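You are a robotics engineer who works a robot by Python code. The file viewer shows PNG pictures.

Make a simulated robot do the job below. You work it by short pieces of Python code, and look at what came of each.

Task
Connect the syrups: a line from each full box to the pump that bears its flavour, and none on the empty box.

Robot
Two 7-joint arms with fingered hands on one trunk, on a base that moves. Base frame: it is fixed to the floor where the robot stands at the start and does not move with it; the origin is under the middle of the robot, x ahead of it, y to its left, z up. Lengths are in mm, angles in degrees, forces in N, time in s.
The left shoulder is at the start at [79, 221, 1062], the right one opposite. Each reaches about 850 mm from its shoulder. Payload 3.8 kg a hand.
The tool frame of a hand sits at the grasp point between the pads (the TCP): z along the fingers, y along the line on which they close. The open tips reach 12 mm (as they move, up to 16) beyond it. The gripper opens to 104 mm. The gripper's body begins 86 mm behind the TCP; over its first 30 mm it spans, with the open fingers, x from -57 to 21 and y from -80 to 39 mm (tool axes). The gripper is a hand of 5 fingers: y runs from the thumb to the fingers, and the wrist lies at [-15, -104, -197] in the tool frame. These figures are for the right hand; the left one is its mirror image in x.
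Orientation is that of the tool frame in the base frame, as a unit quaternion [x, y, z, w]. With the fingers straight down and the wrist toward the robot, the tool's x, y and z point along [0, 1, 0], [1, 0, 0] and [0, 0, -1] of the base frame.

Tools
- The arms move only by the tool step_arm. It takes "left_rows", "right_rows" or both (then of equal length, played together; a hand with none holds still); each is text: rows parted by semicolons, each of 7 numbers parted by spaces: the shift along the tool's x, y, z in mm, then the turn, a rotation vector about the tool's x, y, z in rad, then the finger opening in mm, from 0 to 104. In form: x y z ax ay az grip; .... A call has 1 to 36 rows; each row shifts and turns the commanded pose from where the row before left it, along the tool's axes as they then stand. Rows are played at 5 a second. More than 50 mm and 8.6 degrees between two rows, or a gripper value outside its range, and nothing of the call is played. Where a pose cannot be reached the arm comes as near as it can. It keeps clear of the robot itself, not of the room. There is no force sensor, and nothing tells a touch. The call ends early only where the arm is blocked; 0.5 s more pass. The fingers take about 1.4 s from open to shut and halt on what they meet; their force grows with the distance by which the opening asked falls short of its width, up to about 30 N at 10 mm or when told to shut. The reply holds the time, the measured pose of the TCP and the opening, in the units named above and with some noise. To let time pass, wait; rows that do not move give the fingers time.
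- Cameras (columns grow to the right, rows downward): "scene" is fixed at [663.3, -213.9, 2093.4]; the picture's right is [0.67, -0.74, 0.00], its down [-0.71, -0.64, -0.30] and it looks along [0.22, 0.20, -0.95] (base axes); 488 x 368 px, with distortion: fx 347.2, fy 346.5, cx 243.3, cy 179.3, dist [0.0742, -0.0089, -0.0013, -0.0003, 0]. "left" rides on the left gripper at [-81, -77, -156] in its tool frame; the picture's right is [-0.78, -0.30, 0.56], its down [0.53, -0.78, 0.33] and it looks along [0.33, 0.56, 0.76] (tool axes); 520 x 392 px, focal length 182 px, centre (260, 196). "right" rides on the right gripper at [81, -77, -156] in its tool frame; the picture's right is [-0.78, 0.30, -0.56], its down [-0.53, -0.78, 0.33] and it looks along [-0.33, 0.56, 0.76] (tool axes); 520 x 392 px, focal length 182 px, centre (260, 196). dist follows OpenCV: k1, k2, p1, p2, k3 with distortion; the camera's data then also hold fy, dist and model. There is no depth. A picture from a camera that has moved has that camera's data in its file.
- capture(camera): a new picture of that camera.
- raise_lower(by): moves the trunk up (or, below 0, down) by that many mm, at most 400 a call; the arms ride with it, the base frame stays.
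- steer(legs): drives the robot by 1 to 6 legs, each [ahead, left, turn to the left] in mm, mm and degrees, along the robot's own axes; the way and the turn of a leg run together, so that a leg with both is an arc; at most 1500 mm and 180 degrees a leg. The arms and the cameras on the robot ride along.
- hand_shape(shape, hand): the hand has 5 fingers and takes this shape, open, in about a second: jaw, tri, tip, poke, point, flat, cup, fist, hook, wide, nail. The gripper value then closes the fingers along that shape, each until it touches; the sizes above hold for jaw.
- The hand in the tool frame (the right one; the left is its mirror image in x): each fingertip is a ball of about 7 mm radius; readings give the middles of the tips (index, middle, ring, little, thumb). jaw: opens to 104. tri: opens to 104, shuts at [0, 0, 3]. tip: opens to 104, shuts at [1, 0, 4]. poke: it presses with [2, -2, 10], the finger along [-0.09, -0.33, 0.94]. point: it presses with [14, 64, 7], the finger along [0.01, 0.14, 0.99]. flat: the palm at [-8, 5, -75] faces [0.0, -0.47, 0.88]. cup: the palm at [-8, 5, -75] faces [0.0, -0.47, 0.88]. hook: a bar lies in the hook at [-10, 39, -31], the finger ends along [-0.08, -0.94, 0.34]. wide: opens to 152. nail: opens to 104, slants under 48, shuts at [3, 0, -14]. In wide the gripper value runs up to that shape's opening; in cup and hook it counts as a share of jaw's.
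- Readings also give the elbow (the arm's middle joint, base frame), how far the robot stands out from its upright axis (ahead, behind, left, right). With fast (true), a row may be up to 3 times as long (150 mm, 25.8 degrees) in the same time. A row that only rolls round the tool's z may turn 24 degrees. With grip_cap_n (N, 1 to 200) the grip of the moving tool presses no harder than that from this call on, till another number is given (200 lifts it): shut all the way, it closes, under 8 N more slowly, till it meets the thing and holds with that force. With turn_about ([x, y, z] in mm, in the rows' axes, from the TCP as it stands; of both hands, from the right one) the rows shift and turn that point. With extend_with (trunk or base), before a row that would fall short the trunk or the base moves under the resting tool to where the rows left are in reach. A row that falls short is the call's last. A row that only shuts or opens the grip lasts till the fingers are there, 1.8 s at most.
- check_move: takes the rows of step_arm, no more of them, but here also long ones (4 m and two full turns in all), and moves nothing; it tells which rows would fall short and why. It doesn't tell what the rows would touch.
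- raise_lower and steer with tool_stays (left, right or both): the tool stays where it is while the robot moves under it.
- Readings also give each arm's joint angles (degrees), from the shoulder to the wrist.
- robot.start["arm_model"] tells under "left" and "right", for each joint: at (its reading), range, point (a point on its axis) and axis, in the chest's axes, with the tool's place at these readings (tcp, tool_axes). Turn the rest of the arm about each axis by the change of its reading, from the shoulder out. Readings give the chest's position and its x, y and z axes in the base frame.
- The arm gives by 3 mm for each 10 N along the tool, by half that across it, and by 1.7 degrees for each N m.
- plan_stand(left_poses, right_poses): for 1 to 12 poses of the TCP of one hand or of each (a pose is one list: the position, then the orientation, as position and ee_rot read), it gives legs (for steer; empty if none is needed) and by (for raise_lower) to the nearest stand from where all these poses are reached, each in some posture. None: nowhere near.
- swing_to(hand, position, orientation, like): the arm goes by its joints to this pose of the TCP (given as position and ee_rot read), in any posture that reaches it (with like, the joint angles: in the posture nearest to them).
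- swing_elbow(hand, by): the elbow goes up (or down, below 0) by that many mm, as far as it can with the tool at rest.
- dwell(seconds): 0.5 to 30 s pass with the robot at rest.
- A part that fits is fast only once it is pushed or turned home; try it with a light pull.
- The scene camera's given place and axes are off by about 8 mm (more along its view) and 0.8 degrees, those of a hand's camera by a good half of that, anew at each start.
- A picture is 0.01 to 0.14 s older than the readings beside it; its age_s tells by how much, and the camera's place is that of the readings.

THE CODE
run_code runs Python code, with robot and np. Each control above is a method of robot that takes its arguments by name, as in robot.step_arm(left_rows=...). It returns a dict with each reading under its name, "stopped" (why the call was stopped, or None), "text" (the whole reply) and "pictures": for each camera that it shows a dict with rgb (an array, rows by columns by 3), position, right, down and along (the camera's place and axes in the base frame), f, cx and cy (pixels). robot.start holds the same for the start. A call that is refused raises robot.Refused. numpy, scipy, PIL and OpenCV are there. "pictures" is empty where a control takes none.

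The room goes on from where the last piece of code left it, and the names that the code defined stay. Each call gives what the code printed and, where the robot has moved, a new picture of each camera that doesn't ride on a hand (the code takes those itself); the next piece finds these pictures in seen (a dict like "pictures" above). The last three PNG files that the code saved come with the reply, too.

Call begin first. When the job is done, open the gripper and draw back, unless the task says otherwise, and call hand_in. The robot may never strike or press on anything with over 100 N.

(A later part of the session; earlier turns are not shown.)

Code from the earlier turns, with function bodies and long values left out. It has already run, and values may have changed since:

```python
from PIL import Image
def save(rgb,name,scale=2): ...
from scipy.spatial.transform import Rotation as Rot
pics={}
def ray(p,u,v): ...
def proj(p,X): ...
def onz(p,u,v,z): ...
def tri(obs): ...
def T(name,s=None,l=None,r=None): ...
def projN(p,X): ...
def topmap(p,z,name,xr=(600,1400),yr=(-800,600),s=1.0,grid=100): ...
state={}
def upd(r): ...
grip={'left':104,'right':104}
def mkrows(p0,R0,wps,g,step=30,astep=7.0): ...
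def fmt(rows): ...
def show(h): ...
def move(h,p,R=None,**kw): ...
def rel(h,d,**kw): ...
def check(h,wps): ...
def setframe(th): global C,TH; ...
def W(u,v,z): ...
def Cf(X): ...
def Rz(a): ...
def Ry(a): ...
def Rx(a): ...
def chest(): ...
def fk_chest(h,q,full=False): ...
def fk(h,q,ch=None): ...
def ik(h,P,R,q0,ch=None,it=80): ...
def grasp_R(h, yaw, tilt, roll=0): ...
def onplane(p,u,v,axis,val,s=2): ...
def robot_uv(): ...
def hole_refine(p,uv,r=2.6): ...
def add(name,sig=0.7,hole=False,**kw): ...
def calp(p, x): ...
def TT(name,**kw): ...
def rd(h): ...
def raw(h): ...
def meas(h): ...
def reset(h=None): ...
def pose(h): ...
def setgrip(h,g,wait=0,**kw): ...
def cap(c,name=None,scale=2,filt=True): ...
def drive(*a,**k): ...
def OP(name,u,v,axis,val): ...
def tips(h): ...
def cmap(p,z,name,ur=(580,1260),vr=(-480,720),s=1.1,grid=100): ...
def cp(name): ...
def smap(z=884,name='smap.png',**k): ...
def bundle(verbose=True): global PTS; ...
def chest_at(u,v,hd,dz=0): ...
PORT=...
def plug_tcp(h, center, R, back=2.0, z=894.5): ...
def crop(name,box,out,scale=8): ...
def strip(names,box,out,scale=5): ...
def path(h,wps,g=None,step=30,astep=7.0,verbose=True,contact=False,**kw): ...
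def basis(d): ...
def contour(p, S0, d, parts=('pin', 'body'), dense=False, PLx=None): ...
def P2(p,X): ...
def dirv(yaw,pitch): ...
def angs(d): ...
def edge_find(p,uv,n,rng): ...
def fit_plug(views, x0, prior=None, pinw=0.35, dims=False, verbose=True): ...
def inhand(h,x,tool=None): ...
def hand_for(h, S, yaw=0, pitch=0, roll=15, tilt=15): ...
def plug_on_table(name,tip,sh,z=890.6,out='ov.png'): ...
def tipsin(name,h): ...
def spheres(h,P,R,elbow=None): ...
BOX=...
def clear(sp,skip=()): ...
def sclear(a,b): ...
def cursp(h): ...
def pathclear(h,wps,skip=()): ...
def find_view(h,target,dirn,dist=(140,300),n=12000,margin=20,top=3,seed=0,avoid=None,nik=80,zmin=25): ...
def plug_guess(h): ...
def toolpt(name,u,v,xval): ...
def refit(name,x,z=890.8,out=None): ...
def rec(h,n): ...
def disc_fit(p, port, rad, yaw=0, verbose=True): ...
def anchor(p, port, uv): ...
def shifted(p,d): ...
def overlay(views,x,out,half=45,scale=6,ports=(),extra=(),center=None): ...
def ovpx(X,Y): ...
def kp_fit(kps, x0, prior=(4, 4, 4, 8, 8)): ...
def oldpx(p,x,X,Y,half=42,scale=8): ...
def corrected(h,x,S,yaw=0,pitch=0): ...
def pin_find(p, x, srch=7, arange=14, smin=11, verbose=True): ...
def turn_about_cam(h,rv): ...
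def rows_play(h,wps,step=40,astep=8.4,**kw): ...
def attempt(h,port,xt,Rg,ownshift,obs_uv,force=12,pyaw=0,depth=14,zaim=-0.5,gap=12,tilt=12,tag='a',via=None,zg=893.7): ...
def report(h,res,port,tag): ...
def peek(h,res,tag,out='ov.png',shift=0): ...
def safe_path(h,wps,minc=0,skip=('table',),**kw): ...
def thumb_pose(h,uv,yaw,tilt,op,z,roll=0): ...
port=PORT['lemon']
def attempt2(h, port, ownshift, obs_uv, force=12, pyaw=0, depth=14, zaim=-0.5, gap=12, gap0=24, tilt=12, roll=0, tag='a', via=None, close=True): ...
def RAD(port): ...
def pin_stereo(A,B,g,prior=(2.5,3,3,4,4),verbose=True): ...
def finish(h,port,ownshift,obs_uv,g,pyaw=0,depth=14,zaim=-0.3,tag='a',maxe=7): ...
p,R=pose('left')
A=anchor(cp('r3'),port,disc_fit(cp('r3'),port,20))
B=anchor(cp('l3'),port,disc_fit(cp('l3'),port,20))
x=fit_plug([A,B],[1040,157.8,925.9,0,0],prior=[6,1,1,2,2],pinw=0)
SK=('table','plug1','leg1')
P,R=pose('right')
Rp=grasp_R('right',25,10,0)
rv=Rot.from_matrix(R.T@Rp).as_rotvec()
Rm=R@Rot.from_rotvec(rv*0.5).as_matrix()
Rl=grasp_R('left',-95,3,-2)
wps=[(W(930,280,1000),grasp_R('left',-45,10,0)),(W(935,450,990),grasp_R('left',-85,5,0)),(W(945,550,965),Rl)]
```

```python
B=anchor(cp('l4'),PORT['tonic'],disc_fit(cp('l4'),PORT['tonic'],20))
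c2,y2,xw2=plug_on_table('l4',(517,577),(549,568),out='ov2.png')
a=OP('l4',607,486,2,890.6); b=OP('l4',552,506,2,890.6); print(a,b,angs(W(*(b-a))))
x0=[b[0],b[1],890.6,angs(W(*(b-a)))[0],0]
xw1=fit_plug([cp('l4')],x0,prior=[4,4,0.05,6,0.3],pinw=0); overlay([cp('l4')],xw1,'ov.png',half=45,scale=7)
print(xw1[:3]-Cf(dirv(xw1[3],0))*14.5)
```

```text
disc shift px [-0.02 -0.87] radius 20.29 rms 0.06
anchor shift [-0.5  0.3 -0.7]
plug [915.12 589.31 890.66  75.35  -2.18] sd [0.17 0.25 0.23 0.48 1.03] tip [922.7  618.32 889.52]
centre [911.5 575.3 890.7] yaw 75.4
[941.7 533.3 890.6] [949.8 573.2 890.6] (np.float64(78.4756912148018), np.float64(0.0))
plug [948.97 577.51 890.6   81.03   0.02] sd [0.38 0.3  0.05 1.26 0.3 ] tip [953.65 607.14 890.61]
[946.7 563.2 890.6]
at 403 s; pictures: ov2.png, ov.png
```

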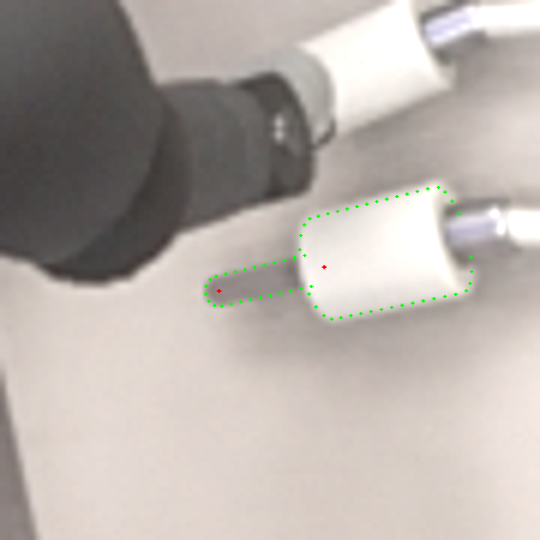

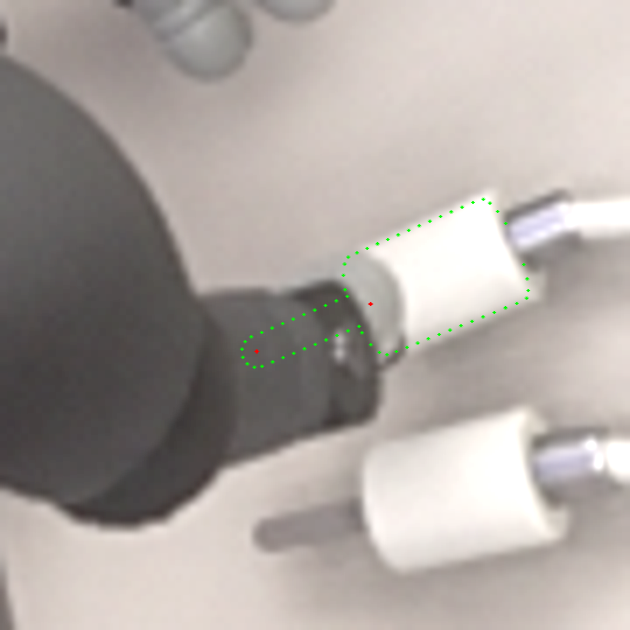

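```python
def GL(y,t=10,r=0): return grasp_R('left',y,t,r)
def GR(y,t=10,r=0): return grasp_R('right',y,t,r)
Rg=GL(-97,6,-1); Pg=plug_tcp('left',(946.7,562.5),Rg,back=0,z=895.0); print(Cf(Pg))
arc=[(W(950,552,940),GL(-99,6)),(W(962,500,1030),GL(-105,6)),(W(978,380,1110),GL(-120,8)),(W(985,230,1135),GL(-135,8)),(W(980,70,1110),GL(-150,10)),(W(968,-70,1050),GL(-168,10)),(W(957,-190,1000),GL(-180,10)),(W(955,-230,960),GL(-180,10)),(W(955,-165,925),GL(-180,10)),(W(955,-165,897),GL(-180,10))]
wps=[(Pg+np.array([0,0,30]),Rg),(Pg,Rg)]+arc
print(pathclear('left',wps,skip=('table','leg1')))
q=state['left_joint angles']
for P,R in wps:
    q,ep,ea,el=ik('left',P,R,q); print(Cf(P).round(),q.round(),round(ep,1),Cf(el).round(),clear(spheres('left',P,R,el),('table','leg1')))
p0,R0=pose('left'); print(robot.check_move(left_rows=fmt(mkrows(p0,R0,wps,grip['left'],step=150,astep=30)))['text'][:500])
```

```text
[946.7 562.8 895. ]
path clearance (7.0, 'pL', 5, array([ 955., -165.,  897.])) other arm 118
7.0
[947. 563. 925.] [ 74.  78. -65.  51. 113. -61. -40.] 0.0 [ 565.  437. 1129.] (18.9, 'wallL', 7)
[947. 563. 895.] [ 57.  74. -44.  50. 107. -61. -41.] 0.0 [ 568.  433. 1104.] (18.9, 'wallL', 7)
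[950. 552. 940.] [ 59.  73. -35.  52.  97. -70. -37.] 0.0 [ 573.  431. 1107.] (26.7, 'wallL', 7)
[ 962.  500. 1030.] [ 73.  73. -39.  59.  94. -80. -31.] 0.0 [ 584.  430. 1129.] (68.8, 'wallL', 7)
[ 978.  380. 1110.] [ 94.  67. -55.  65. 100. -89. -26.] 0.0 [ 618.  415. 1159.] (47.8, 'tonic', 1)
[ 985.  230. 1135.] [100.  58. -63.  75. 106. -88. -20.] 0.0 [ 656.  389. 1173.] (66.1, 'tonic', 0)
[ 980.   70. 1110.] [ 97.  43. -64.  79. 106. -84. -17.] 0.0 [ 711.  334. 1164.] (57.2, 'lemon', 0)
[ 968.  -70. 1050.] [ 92.  23. -65.  71. 104. -82. -26.] 0.0 [ 756.  244. 1137.] (50.4, 'tL', 2)
[ 957. -190. 1000.] [ 91.   1. -67.  51. 101. -81. -38.] 0.0 [ 767.  132. 1129.] (26.6, 'pT', 2)
[ 955. -230.  960.] [ 89.  -7. -68.  42.  99. -77. -42.] 0.0 [ 759.   92. 1117.] (18.4, 'pT', 3)
[ 955. -165.  925.] [ 82.   6. -67.  57.  97. -77. -41.] 0.0 [ 761.  159. 1083.] (10.3, 'pT', 3)
[ 955. -165.  897.] [ 79.   6. -67.  56.  95. -75. -43.] 0.0 [ 757.  156. 1069.] (7.0, 'pL', 5)
every row is in reach
left fingertips at the last pose, as now bent (base frame): [[892.0, -363.0, 894.0], [910.0, -366.0, 891.0], [941.0, -341.0, 947.0], [953.0, -342.0, 951.0], [911.0, -317.0, 893.0]]
at 403 s; pictures: scene
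```

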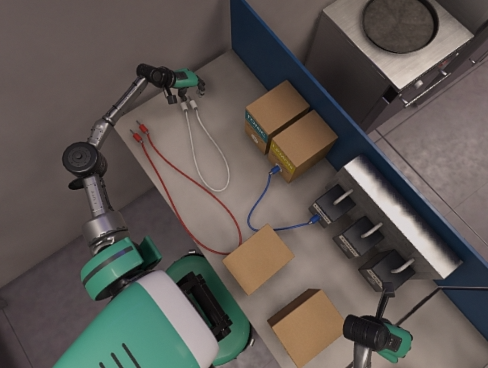

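```python
r=path('left',[(Pg+np.array([0,0,25]),Rg,28)],step=15)
r=path('left',[(Pg,Rg)],step=5,contact=True)
cap('left','l5',0); crop('l5',(200,160,340,300),'c.png',6); print(tips('left'))
```

```text
left uvz [947.3 562.  920.1] err [ 0.6 -0.7  0.1] ang [0.2 0.1 0. ] w 27.4 q [105, 78, -108, 52, 128, -55, -43] elb [568, 439, 1154] t 404.1
left uvz [946.2 564.6 896.8] err [-0.4  1.8  1.8] ang [ 0.3 -0.   0.2] w 27.5 q [100, 78, -108, 50, 131, -53, -46] elb [571, 436, 1148] t 405.7
[[967.2 551.7 892.6]
 [968.1 567.7 890.9]
 [942.8 594.3 947.1]
 [942.8 606.  952.2]
 [926.1 565.2 891.7]]
at 406 s; pictures: scene, c.png
```

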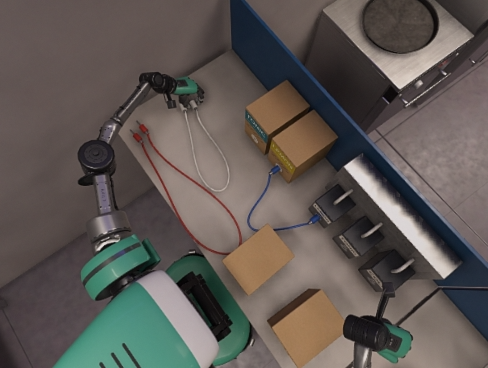

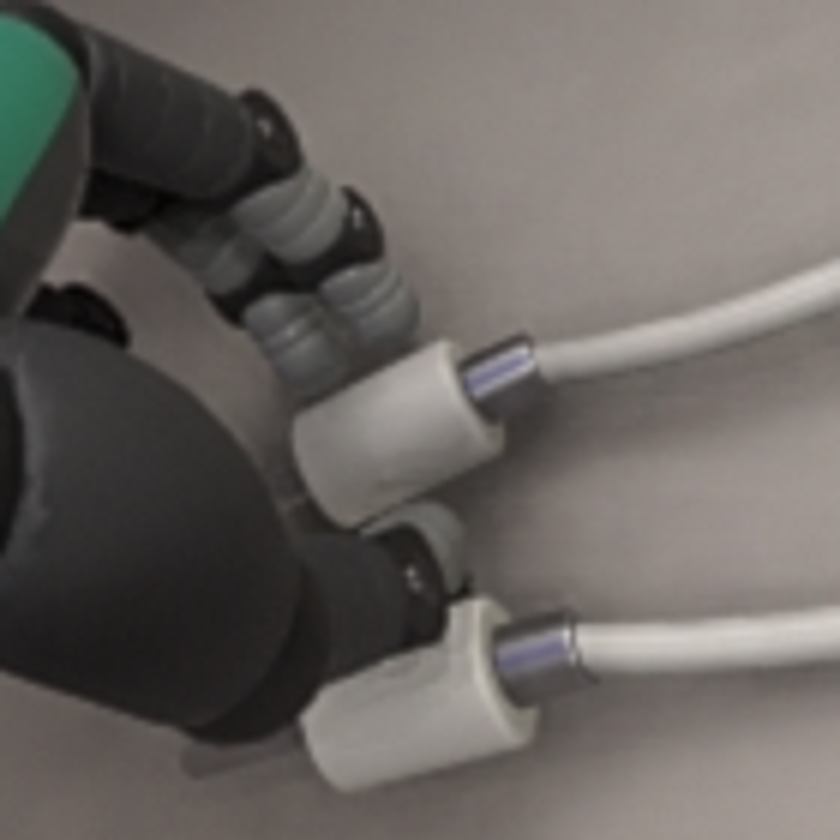

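```python
rows_play('left',[(Pg+W(0,-1.5,0),Rg)],step=5)
setgrip('left',0,grip_cap_n=12)
rows_play('left',[(W(950,552,935),GL(-99,6))],step=20)
cap('left','l6',0); w=state['left_width']; print('w',w)
if 14<w<21:
    arc2=arc[1:6]+[(W(957,-190,1000),GL(-180,10)),(W(955,-205,975),GL(-180,10)),(W(954,-165,925),GL(-180,10))]
    rows_play('left',arc2,step=48,astep=8); print(state['left_width'],state['time_s'])
    r=path('left',[(W(954,-165,896.5),GL(-180,10))],step=8,contact=True)
    cap('left','l7',2)
crop('l6',(200,160,340,300),'c.png',4); smap()
```

```text
left width 16.1 tips [[-8.3, 14.7, 3.4], [8.4, 14.8, 4.1], [24.2, -6.6, -60.8], [35.1, -7.2, -66.7], [0.7, -15.3, 3.5]]
w 16.0
13.5 414.2
left uvz [ 952.9 -165.5  897.7] err [-1.1 -0.5  1.2] ang [-0.1  0.  -0. ] w 13.5 q [95, 8, -97, 57, 126, -62, -49] elb [769, 166, 1134] t 415.4
at 415 s; pictures: scene, l7.png, c.png, smap.png
```

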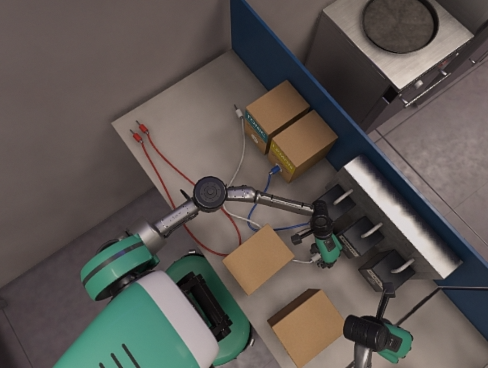

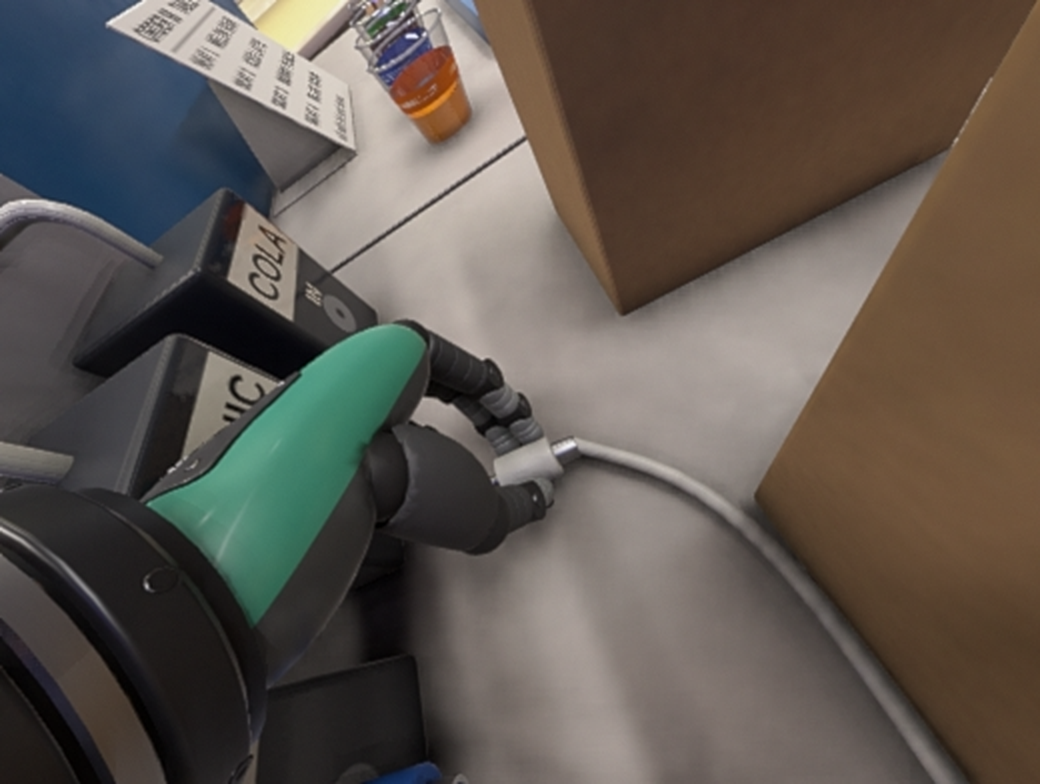

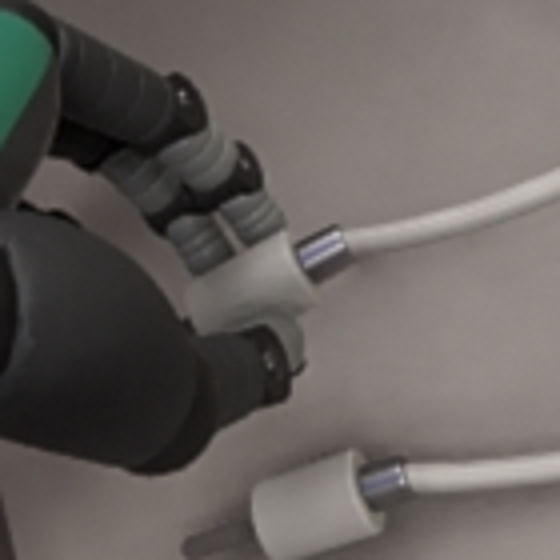

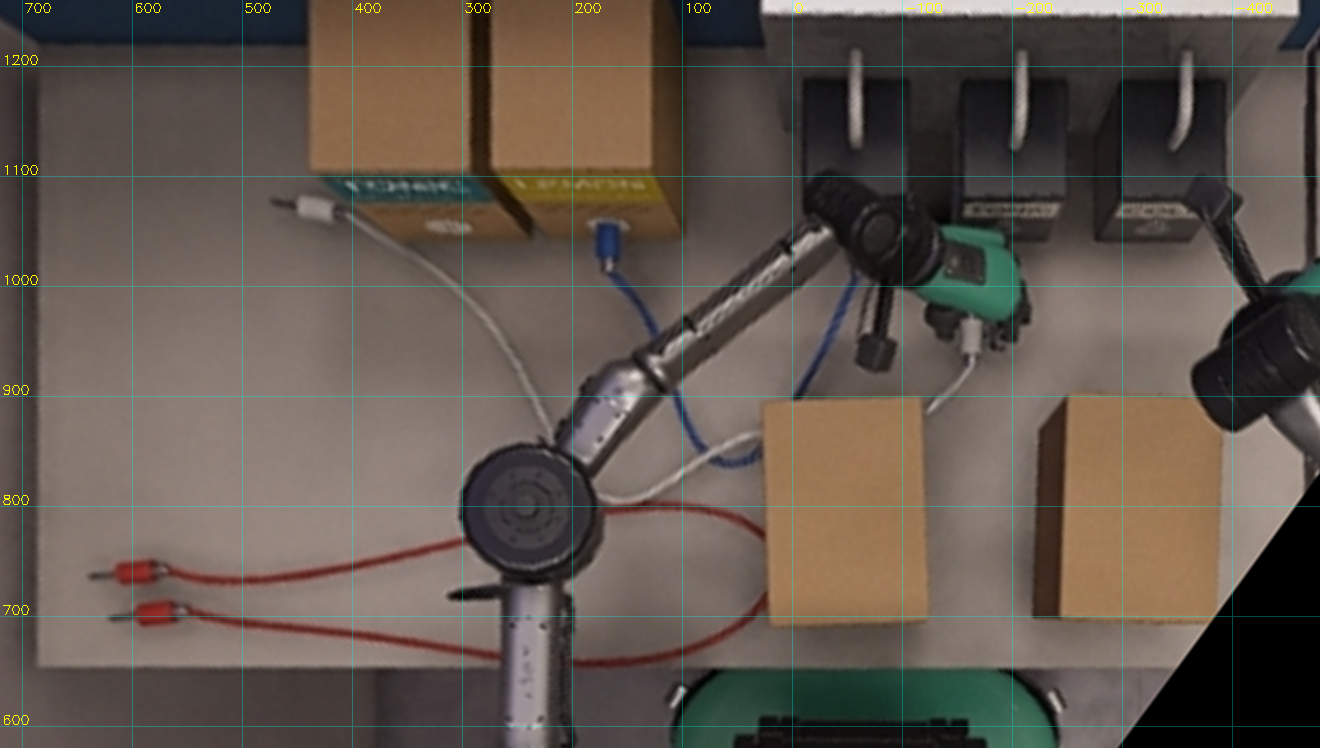

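```python
cap('left','l8',0); print(state['left_width'])
setgrip('left',25); cap('left','l9',0)
upd(robot.dwell(seconds=1.0)); cap('left','l10',0)
ims=[np.array(crop(n,(200,170,340,290),None,3)) for n in ('l7','l8','l9','l10')]
Image.fromarray(np.concatenate(ims,1)).save('c.png')
```

```text
13.5
left width 27.4 tips [[-8.3, 18.0, 2.7], [8.2, 21.4, 5.1], [25.0, -6.7, -57.8], [36.1, -8.1, -64.1], [0.3, -19.9, 3.1]]
at 418 s; pictures: scene, c.png
```

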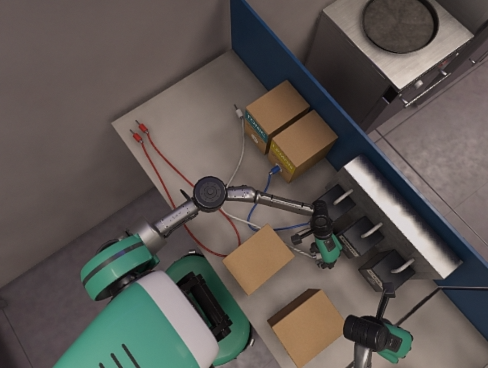

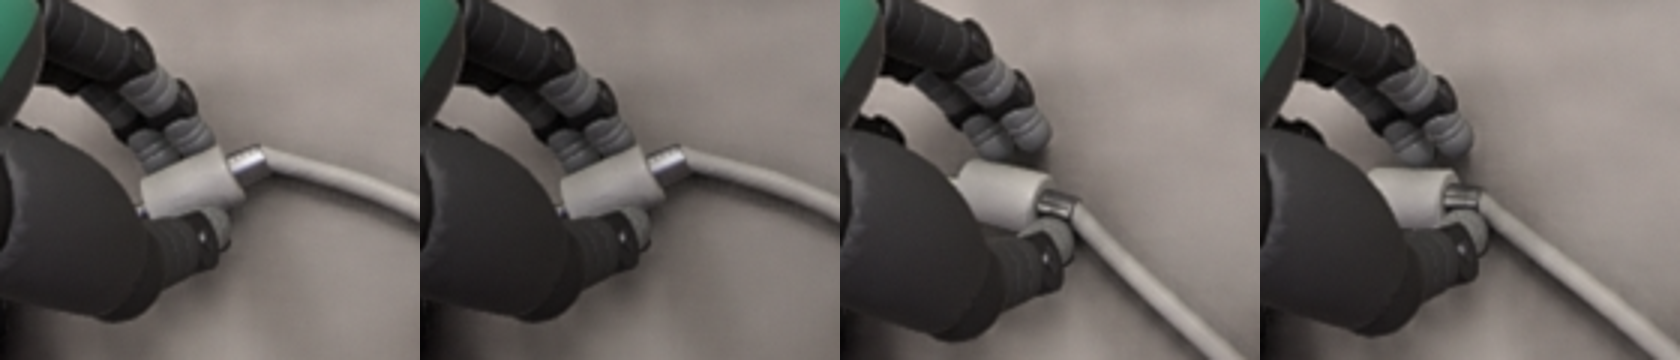

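```python
save(pics['l10']['rgb'],'l10.png',2); smap(ur=(740,1140),vr=(-400,480),s=1.5)
print(tips('left'))
for P,R in [((980,-170,895),GR(0,6)),((980,-170,895),GR(10,6)),((1000,-191,930),GR(0,10)),((1026,-191,930),GR(0,10)),((1026,-191,930),GR(0,10,15)),((1026,-321,930),GR(0,10,15))]:
    q,ep,ea,el=ik('right',W(*P),R,state['right_joint angles']); print(P,q.round(),round(ep,1),round(ea,1),Cf(el).round(),clear(spheres('right',W(*P),R,el),('table','leg1')))
print(robot_uv())
```

```text
[[ 945.8 -180.   894. ]
 [ 961.3 -183.   892.2]
 [ 989.1 -158.2  950.4]
 [1001.9 -156.5  955.9]
 [ 953.7 -147.6  894.5]]
(980, -170, 895) [ 109.   10. -117.   75.  -95.   99.  -27.] 0.0 0.0 [ 757. -314. 1197.] (20.5, 'tL', 8)
(980, -170, 895) [ 110.   14. -117.   82. -100.   96.  -33.] 0.0 0.0 [ 754. -331. 1200.] (4.5, 'cola', 7)
(1000, -191, 930) [ 113.   14. -117.   77.  -97.   99.  -28.] 0.0 0.0 [ 751. -331. 1215.] (20.0, 'pT', 0)
(1026, -191, 930) [ 110.   11. -115.   68.  -99.   99.  -33.] 0.0 0.0 [ 756. -317. 1203.] (-6.0, 'pT', 0)
(1026, -191, 930) [ 108.   21. -108.   75.  -97.   92.  -34.] 0.0 0.0 [ 746. -369. 1196.] (-6.0, 'pT', 0)
(1026, -321, 930) [ 106.   40. -105.   81. -104.   90.  -45.] 0.0 0.0 [ 707. -454. 1182.] (-6.0, 'pC', 0)
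[424.6 -59.6  -0.5]
at 418 s; pictures: l10.png, smap.png
```

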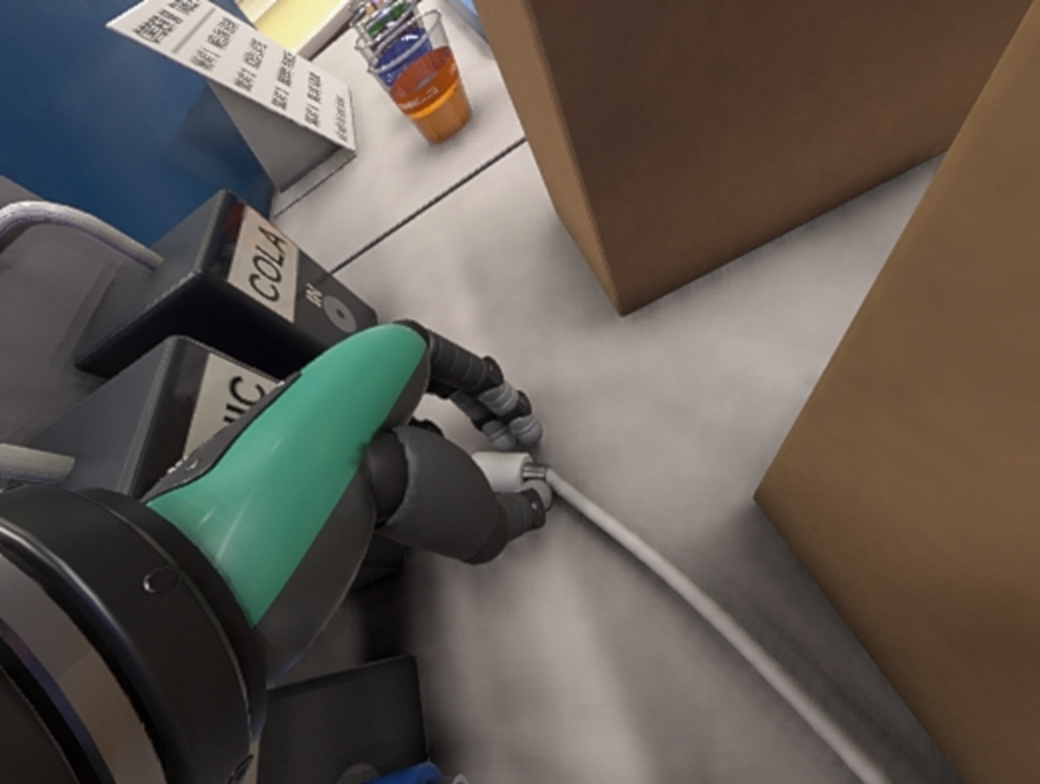

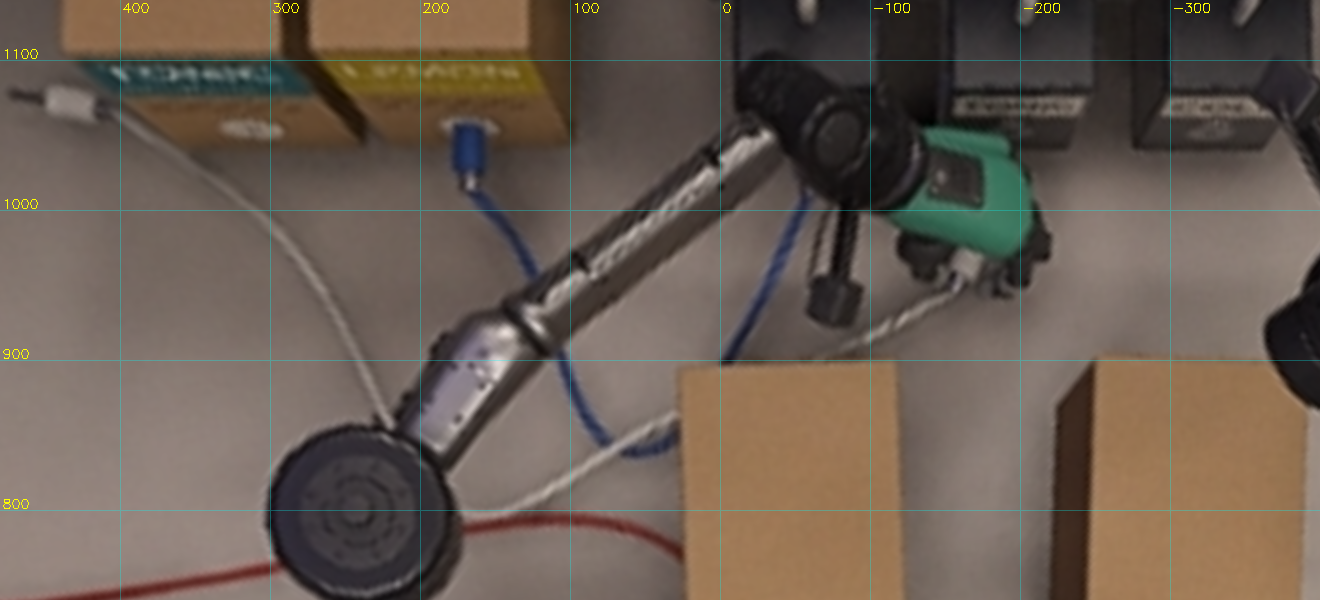

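```python
def thumb3(h,T,yaw,tilt,op,roll):
    R=grasp_R(h,yaw,tilt,roll); return W(*T)-R@np.array([0,-(op/2+7),3.]),R
def ftips(h,P,R,op):
    s=1 if h=='right' else -1
    return np.array([Cf(P+R@np.array([s*x,op/2+7,3.5])) for x in (8.5,-8.5)])
BOX['cola']=(686,868,-124,6,880,1069)
avR=np.r_[spheres('right',W(982,-175,895),GR(0,6)),spheres('right',W(982,-175,960),GR(0,6))]
rng=np.random.default_rng(0); SKK=('table','leg1')
def hose_u(v): return np.interp(v,[-220,-160,-120,-65,-15,50],[985,950,930,905,885,860])
for T,final in [((953,-147),0),((945,-115),0),((930,-80),0),((915,-50),1),((905,-30),1),((900,-10),1)]:
    best=[]
    for i in range(4000):
        yw,tl,ro,op=rng.uniform(-225,-160),rng.uniform(0,35),rng.uniform(-38,0),rng.uniform(24,55)
        P,R=thumb3('left',(*T,891.5),yw,tl,op,ro); f=ftips('left',P,R,op)
        if f[:,2].min()<891.5 or not all((z>909) or (u<hose_u(v)-15) for u,v,z in f): continue
        sp=spheres('left',P,R); c=clear(sp,SKK); s=sclear(sp,avR) if final else 99
        best.append((min(c[0],s*0.6),round(yw),round(tl),round(ro),round(op),c,round(s)))
    best.sort(reverse=True); print(T); [print('   ',b) for b in best[:4]]
```

```text
(953, -147)
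    (19.1, -215, 0, -3, 46, (19.1, 'pT', 5), 99)
    (18.1, -217, 3, -1, 55, (18.1, 'pT', 5), 99)
    (17.9, -220, 1, -1, 41, (17.9, 'pT', 5), 99)
    (17.3, -205, 2, -5, 49, (17.3, 'pT', 5), 99)
(945, -115)
    (19.5, -218, 2, -3, 53, (19.5, 'tL', 7), 99)
    (18.6, -210, 3, -4, 51, (18.6, 'cola', 8), 99)
    (16.7, -214, 4, -1, 37, (16.7, 'tL', 7), 99)
    (16.4, -202, 6, -5, 52, (16.4, 'pL', 5), 99)
(930, -80)
    (17.0, -207, 9, -5, 41, (17.0, 'cola', 8), 99)
    (15.8, -204, 10, -4, 35, (15.8, 'pL', 6), 99)
    (15.3, -209, 9, -5, 54, (15.3, 'cola', 1), 99)
    (14.7, -200, 1, -19, 43, (14.7, 'plug1', 3), 99)
(915, -50)
    (11.37252196087158, -183, 6, -31, 25, (12.4, 'plug1', 2), 19)
    (11.142716725167958, -176, 5, -30, 24, (11.2, 'plug1', 2), 19)
    (11.11684833597838, -174, 4, -36, 27, (13.2, 'plug1', 2), 19)
    (10.929124372728557, -173, 2, -38, 30, (14.7, 'cola', 3), 18)
(905, -30)
    (17.4, -180, 10, -34, 29, (17.4, 'cola', 0), 33)
    (17.120445871236218, -179, 9, -36, 39, (17.8, 'cola', 0), 29)
    (17.0, -178, 8, -27, 29, (17.0, 'cola', 3), 30)
    (16.6, -183, 7, -36, 35, (16.6, 'cola', 0), 31)
(900, -10)
    (18.5, -164, 19, -36, 40, (18.5, 'cola', 4), 45)
    (18.4, -163, 22, -37, 47, (18.4, 'plug1', 2), 42)
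    (18.2, -162, 22, -38, 33, (18.2, 'cola', 0), 50)
    (18.2, -164, 21, -34, 36, (18.2, 'cola', 0), 46)
at 418 s; pictures: none, as the robot has not moved
```

```python
steps=[((954,-146),-190,8,36,-4),((952,-140),-203,5,44,-8),((943,-112),-205,5,44,-13),((931,-80),-198,5,44,-22)]
wps=[(*thumb3('left',(*T,891.0),yw,tl,op,ro),op) for T,yw,tl,op,ro in steps]
r=safe_path('left',wps,minc=5,skip=SKK,step=8,astep=4,contact=True)
print(tips('left')); cap('left','l11',2); smap(ur=(740,1140),vr=(-400,480),s=1.5)
```

```text
path clearance (3.8, 'pL', 6, array([ 932., -137.,  900.])) other arm 200
Traceback (most recent call last):
  File "code114", line 4, in <module>
    r=safe_path('left',wps,minc=5,skip=SKK,step=8,astep=4,contact=True)
  File "code78", line 6, in safe_path
    if c<minc: raise Exception('too tight')
               ^^^^^^^^^^^^^^^^^^^^^^^^^^^^
Exception: too tight
at 418 s; pictures: none, as the robot has not moved
```

```python
steps=[((954,-146),-190,6,36,-3),((952,-140),-205,3,44,-5),((942,-112),-207,4,44,-7),((929,-80),-200,3,44,-17)]
wps=[(*thumb3('left',(*T,891.0),yw,tl,op,ro),op) for T,yw,tl,op,ro in steps]
r=safe_path('left',wps,minc=5,skip=SKK,step=8,astep=4,contact=True)
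print(tips('left')); cap('left','l11',2); smap(ur=(740,1140),vr=(-400,480),s=1.5)
```

```text
path clearance (8.3, 'pL', 5, array([ 954., -165.,  896.])) other arm 197
left uvz [ 919.7 -103.7  904.2] err [-0.2  1.6  1.9] ang [-0.   0.2  0.1] w 46.0 q [88, 25, -90, 70, 137, -67, -78] elb [749, 252, 1104] t 421.6
[[ 902.  -128.9  907.9]
 [ 917.2 -136.   906.4]
 [ 953.6  -93.5  951.8]
 [ 965.   -95.1  957.8]
 [ 929.9  -77.6  890.8]]
at 422 s; pictures: scene, l11.png, smap.png
```

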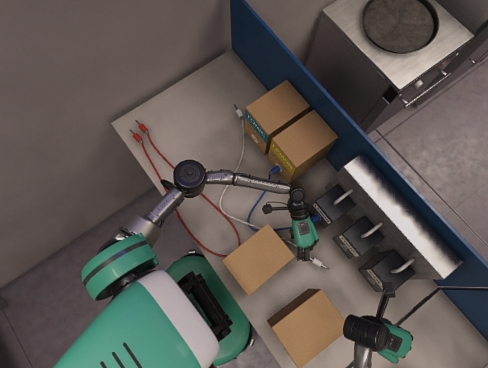

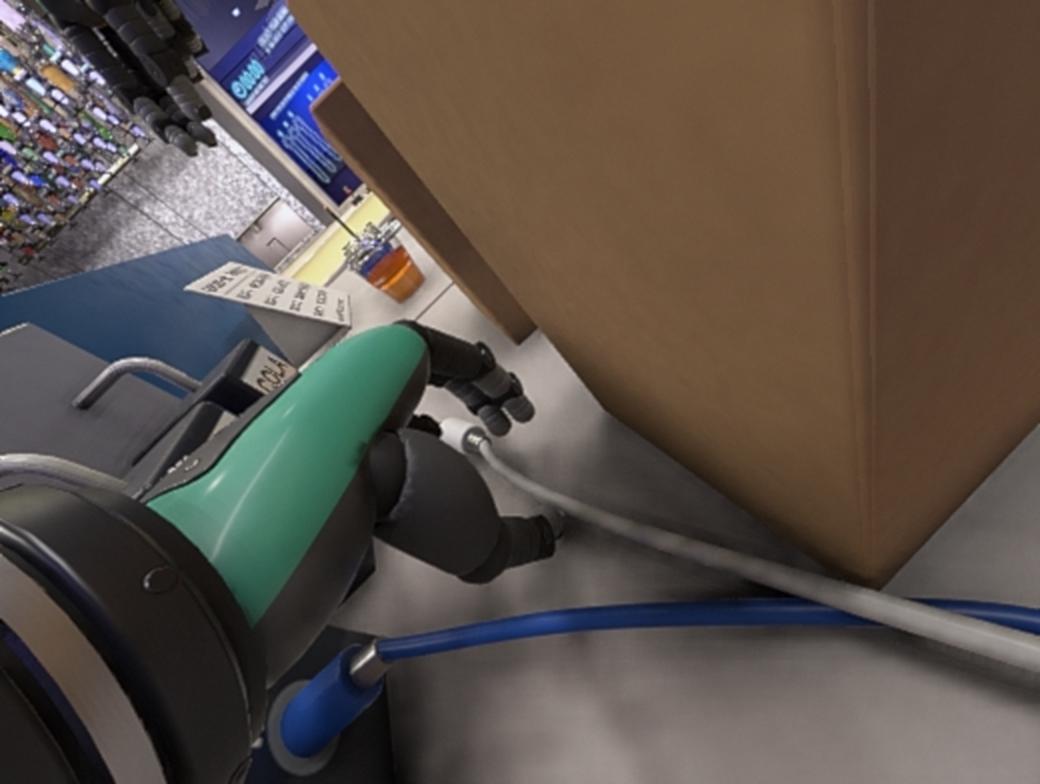

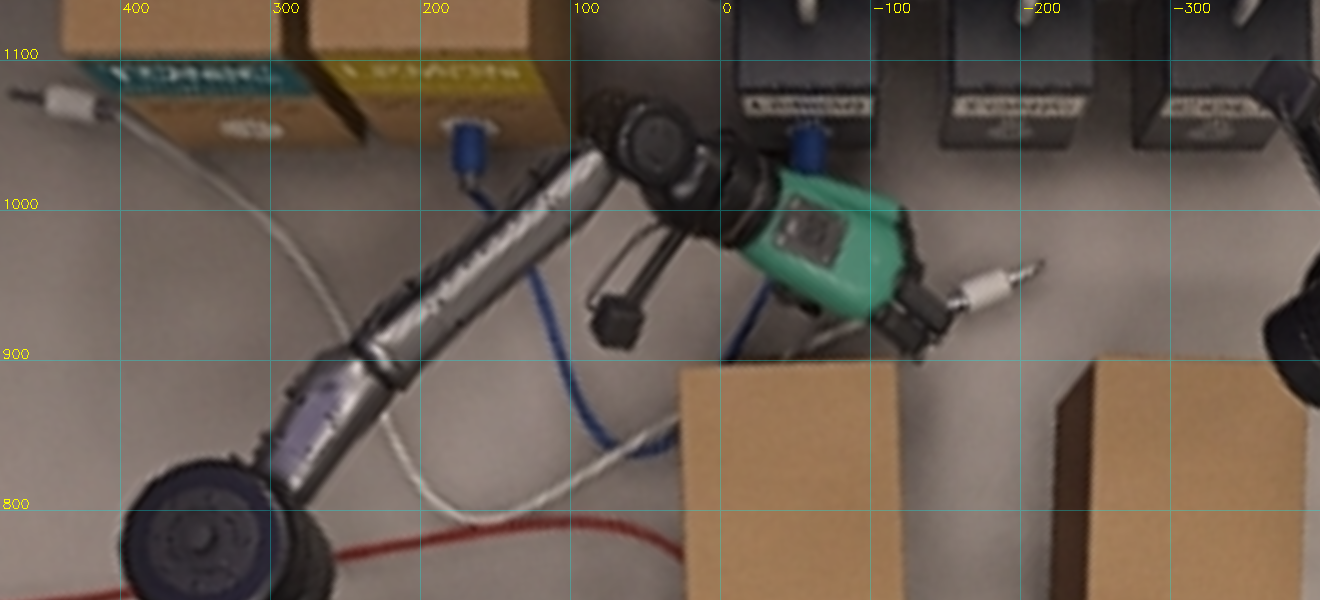

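```python
steps=[((923,-55),-186,5,38,-28),((916,-36),-180,9,34,-32)]
wps=[(*thumb3('left',(*T,891.3),yw,tl,op,ro),op) for T,yw,tl,op,ro in steps]
r=safe_path('left',wps,minc=4,skip=SKK,step=8,astep=4,contact=True)
print(tips('left')); cap('left','l11',2); smap(ur=(740,1140),vr=(-400,480),s=1.5)
```

```text
path clearance (3.7, 'lemon', 7, array([921., -90., 904.])) other arm 257
Traceback (most recent call last):
  File "code116", line 4, in <module>
    r=safe_path('left',wps,minc=4,skip=SKK,step=8,astep=4,contact=True)
  File "code78", line 6, in safe_path
    if c<minc: raise Exception('too tight')
               ^^^^^^^^^^^^^^^^^^^^^^^^^^^^
Exception: too tight
at 422 s; pictures: none, as the robot has not moved
```

```python
steps=[((926,-68),-188,3,42,-19),((922,-52),-180,3,38,-27),((916,-36),-177,7,34,-32)]
wps=[(*thumb3('left',(*T,891.3),yw,tl,op,ro),op) for T,yw,tl,op,ro in steps]
r=safe_path('left',wps,minc=4,skip=SKK,step=8,astep=4,contact=True)
print(tips('left')); cap('left','l11',2); smap(ur=(740,1140),vr=(-400,480),s=1.5)
```

```text
path clearance (8.3, 'plug1', 2, array([922., -74., 906.])) other arm 255
left uvz [917.4 -54.9 908. ] err [ 0.1 -0.2  1.4] ang [-0.   0.   0.2] w 35.7 q [75, 45, -81, 88, 144, -50, -76] elb [691, 341, 1066] t 424.2
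[[909.3 -77.  916.6]
 [927.4 -77.6 915.1]
 [946.8 -19.6 946.8]
 [958.3 -15.5 951.2]
 [916.  -33.4 890.6]]
at 424 s; pictures: scene, l11.png, smap.png
```

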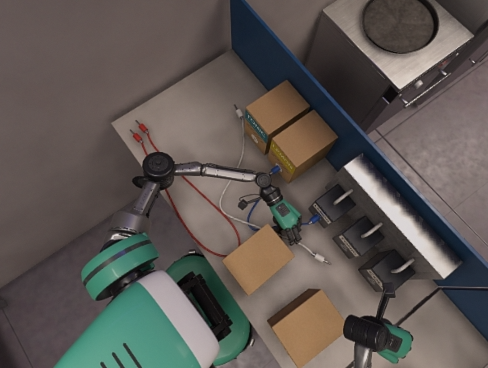

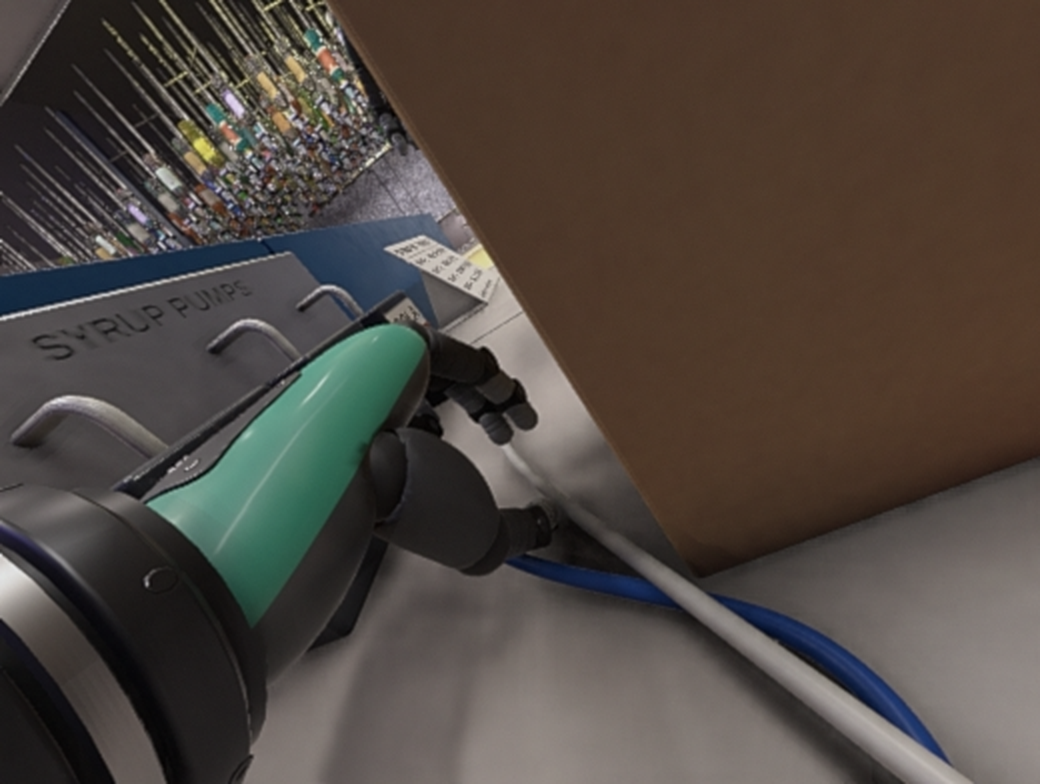

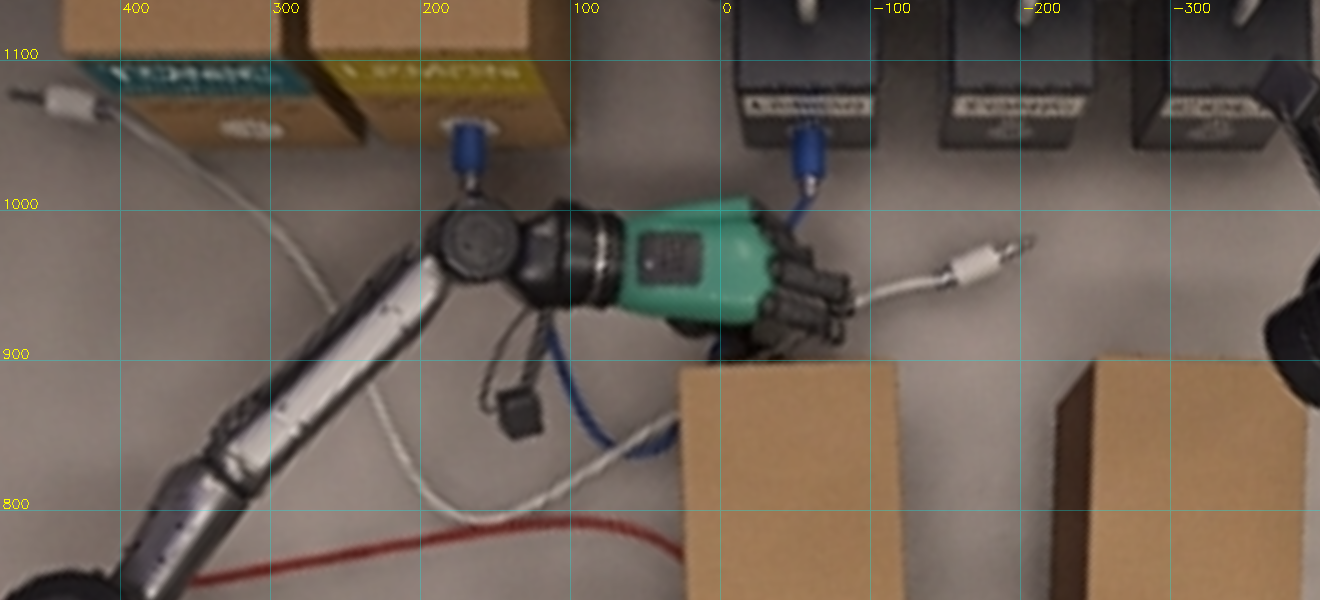

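```python
wps=[(W(965,-300,1110),GR(10,8,5),50),(W(975,-200,1040),GR(0,6,8),50),(W(972,-185,960),GR(0,5,8),50)]
r=safe_path('right',wps,minc=8,skip=SKK)
cap('right','r5',2); print(tips('right'),tips('left')[4])
```

```text
path clearance (39.7, 'empty', 3, array([ 973., -192.,  996.])) other arm 58
right uvz [ 970.4 -188.4  957.7] err [-1.6 -3.4 -2.3] ang [-0.1 -0.4  0.1] w 47.5 q [118, 21, -114, 85, -89, 98, -30] elb [739, -365, 1236] t 427.0
[[ 980.3 -219.2  951.1]
 [ 962.9 -217.8  949.3]
 [ 941.1 -187.6 1012.5]
 [ 929.9 -187.6 1018.1]
 [ 970.4 -154.1  959.9]] [916.  -35.2 891.3]
at 427 s; pictures: scene, r5.png
```

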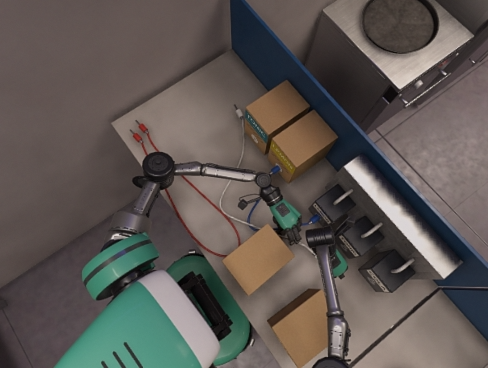

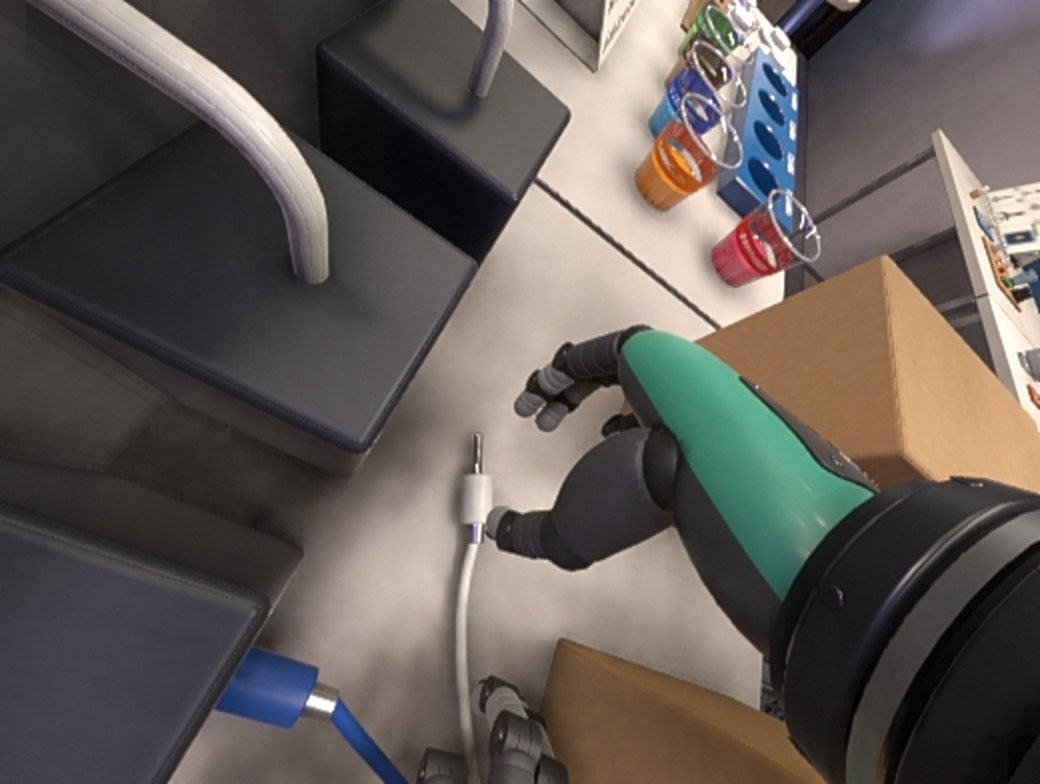

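```python
upd(robot.dwell(seconds=0.5)); reset('right'); cap('right','r5',0)
c,y,x=plug_on_table('r5',(478,434),(478,476))
J=c-Cf(dirv(y,0))*26.5; print('J',J, Cf(pose('right')[0]))
def idx3(h,T,yaw,tilt,op,roll,which=0):
    s=1 if h=='right' else -1
    R=grasp_R(h,yaw,tilt,roll); return W(*T)-R@np.array([s*(8.7 if which==0 else -8.7),op/2+7.5,3.8]),R
def sweep(J,a0,a1,r=56,n=6,op0=60,op1=50,tilt=2,roll=14,yaw=0):
    out=[]
    for k,a in enumerate(np.linspace(a0,a1,n)):
        d=Cf(dirv(a,0)); nn=Cf(dirv(a-90,0)); T=J+d*r+nn*11; T[2]=891.3; op=op0+(op1-op0)*k/(n-1)
        out.append((*idx3('right',T,yaw,tilt,op,roll),op))
    return out
sw=sweep(J,y-7,5,r=52)
for P,R,op in sw: print(Cf(P),clear(spheres('right',P,R),SKK),round(sclear(spheres('right',P,R),cursp('left'))))
print(sclear(spheres('right',W(J[0]+26,J[1],895),GR(0,6)),cursp('left')))
```

```text
plug [ 969.03 -182.89  890.6   -68.32   -0.44] sd [0.19 0.27 0.2  0.69 1.15] tip [ 980.11 -210.77  890.37]
centre [ 963.7 -169.4  890.6] yaw -68.3
J [ 953.9 -144.8  890.6] [ 970.8 -188.3  958.1]
[ 947.6 -162.3  903.8] (14.6, 'cola', 6) 16
[ 962.2 -160.5  903.5] (29.0, 'cola', 6) 20
[ 975.4 -154.8  903.3] (31.8, 'plug1', 4) 22
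[ 986.3 -145.7  903. ] (21.1, 'plug1', 4) 20
[ 994.  -133.9  902.8] (9.9, 'plug1', 4) 13
[ 997.8 -120.5  902.6] (-1.3, 'plug1', 4) 5
5.920961437974611
at 428 s; pictures: scene, ov.png
```

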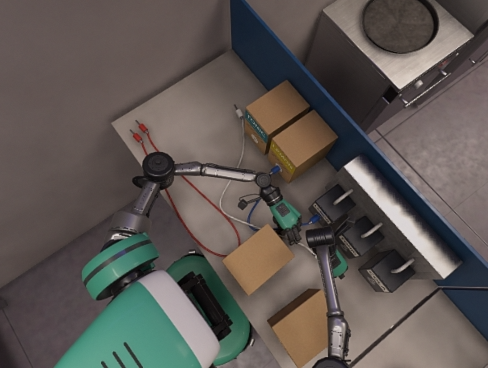

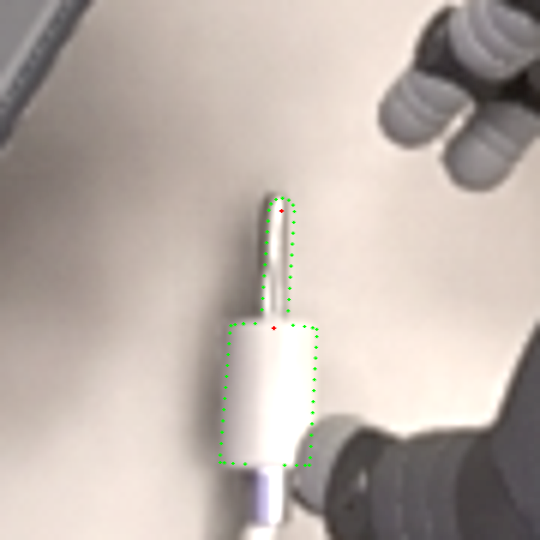

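```python
P,R=thumb3('left',(910,-26,891.3),-176,8,30,-33); r=safe_path('left',[(P,R,30)],minc=4,skip=SKK,step=5,contact=True)
cap('right','r5',0); c,y,x=plug_on_table('r5',(482,436),(482,478),out=None); J=c-Cf(dirv(y,0))*26.5; print('J',J)
sw=sweep(J,y-8,-5,r=52,op0=42,op1=42,roll=25,n=7)
pre=(sw[0][0]+np.array([0,0,28]),sw[0][1],42)
r=safe_path('right',[pre,sw[0]],minc=5,skip=SKK,step=10,contact=True); print(tips('right')[[0,1,4]])
cap('right','r6',0)
r=safe_path('right',sw[1:],minc=5,skip=SKK,step=6,contact=True); print(tips('right')[[0,1,4]])
cap('right','r7',2); crop('r6',(190,160,330,300),'c.png',5)
```

```text
path clearance (9.8, 'plug1', 2, array([917., -54., 906.])) other arm 60
left uvz [910.4 -43.  907.5] err [-1.2 -0.2  1.7] ang [-0.   0.  -0.1] w 31.3 q [71, 47, -77, 89, 142, -51, -75] elb [678, 348, 1059] t 428.6
plug [ 969.38 -182.62  890.6   -58.32   -0.12] sd [0.27 0.23 0.2  0.79 0.98] tip [ 985.14 -208.15  890.54]
centre [ 961.8 -170.3  890.6] yaw -58.3
J [ 947.9 -147.7  890.6]
path clearance (19.8, 'empty', 3, array([ 950., -175.,  935.])) other arm 54
right uvz [ 950.  -172.1  906.6] err [0.2 3.3 0.1] ang [-0.1  0.2  0.1] w 41.8 q [111, 31, -111, 92, -87, 86, -31] elb [729, -410, 1200] t 431.0
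[[ 959.3 -199.2  890.5]
 [ 941.2 -199.4  890.7]
 [ 950.3 -147.8  915.3]]
path clearance (20.6, 'empty', 3, array([ 951., -175.,  907.])) other arm 40
right uvz [ 990.1 -135.8  907.6] err [0.3 3.1 1. ] ang [-0.2  0.2  0.1] w 41.5 q [108, 20, -109, 76, -85, 87, -36] elb [749, -362, 1195] t 433.9
[[ 999.3 -162.6  890.5]
 [ 981.2 -162.8  890.7]
 [ 990.3 -111.2  915.3]]
at 434 s; pictures: scene, r7.png, c.png
```

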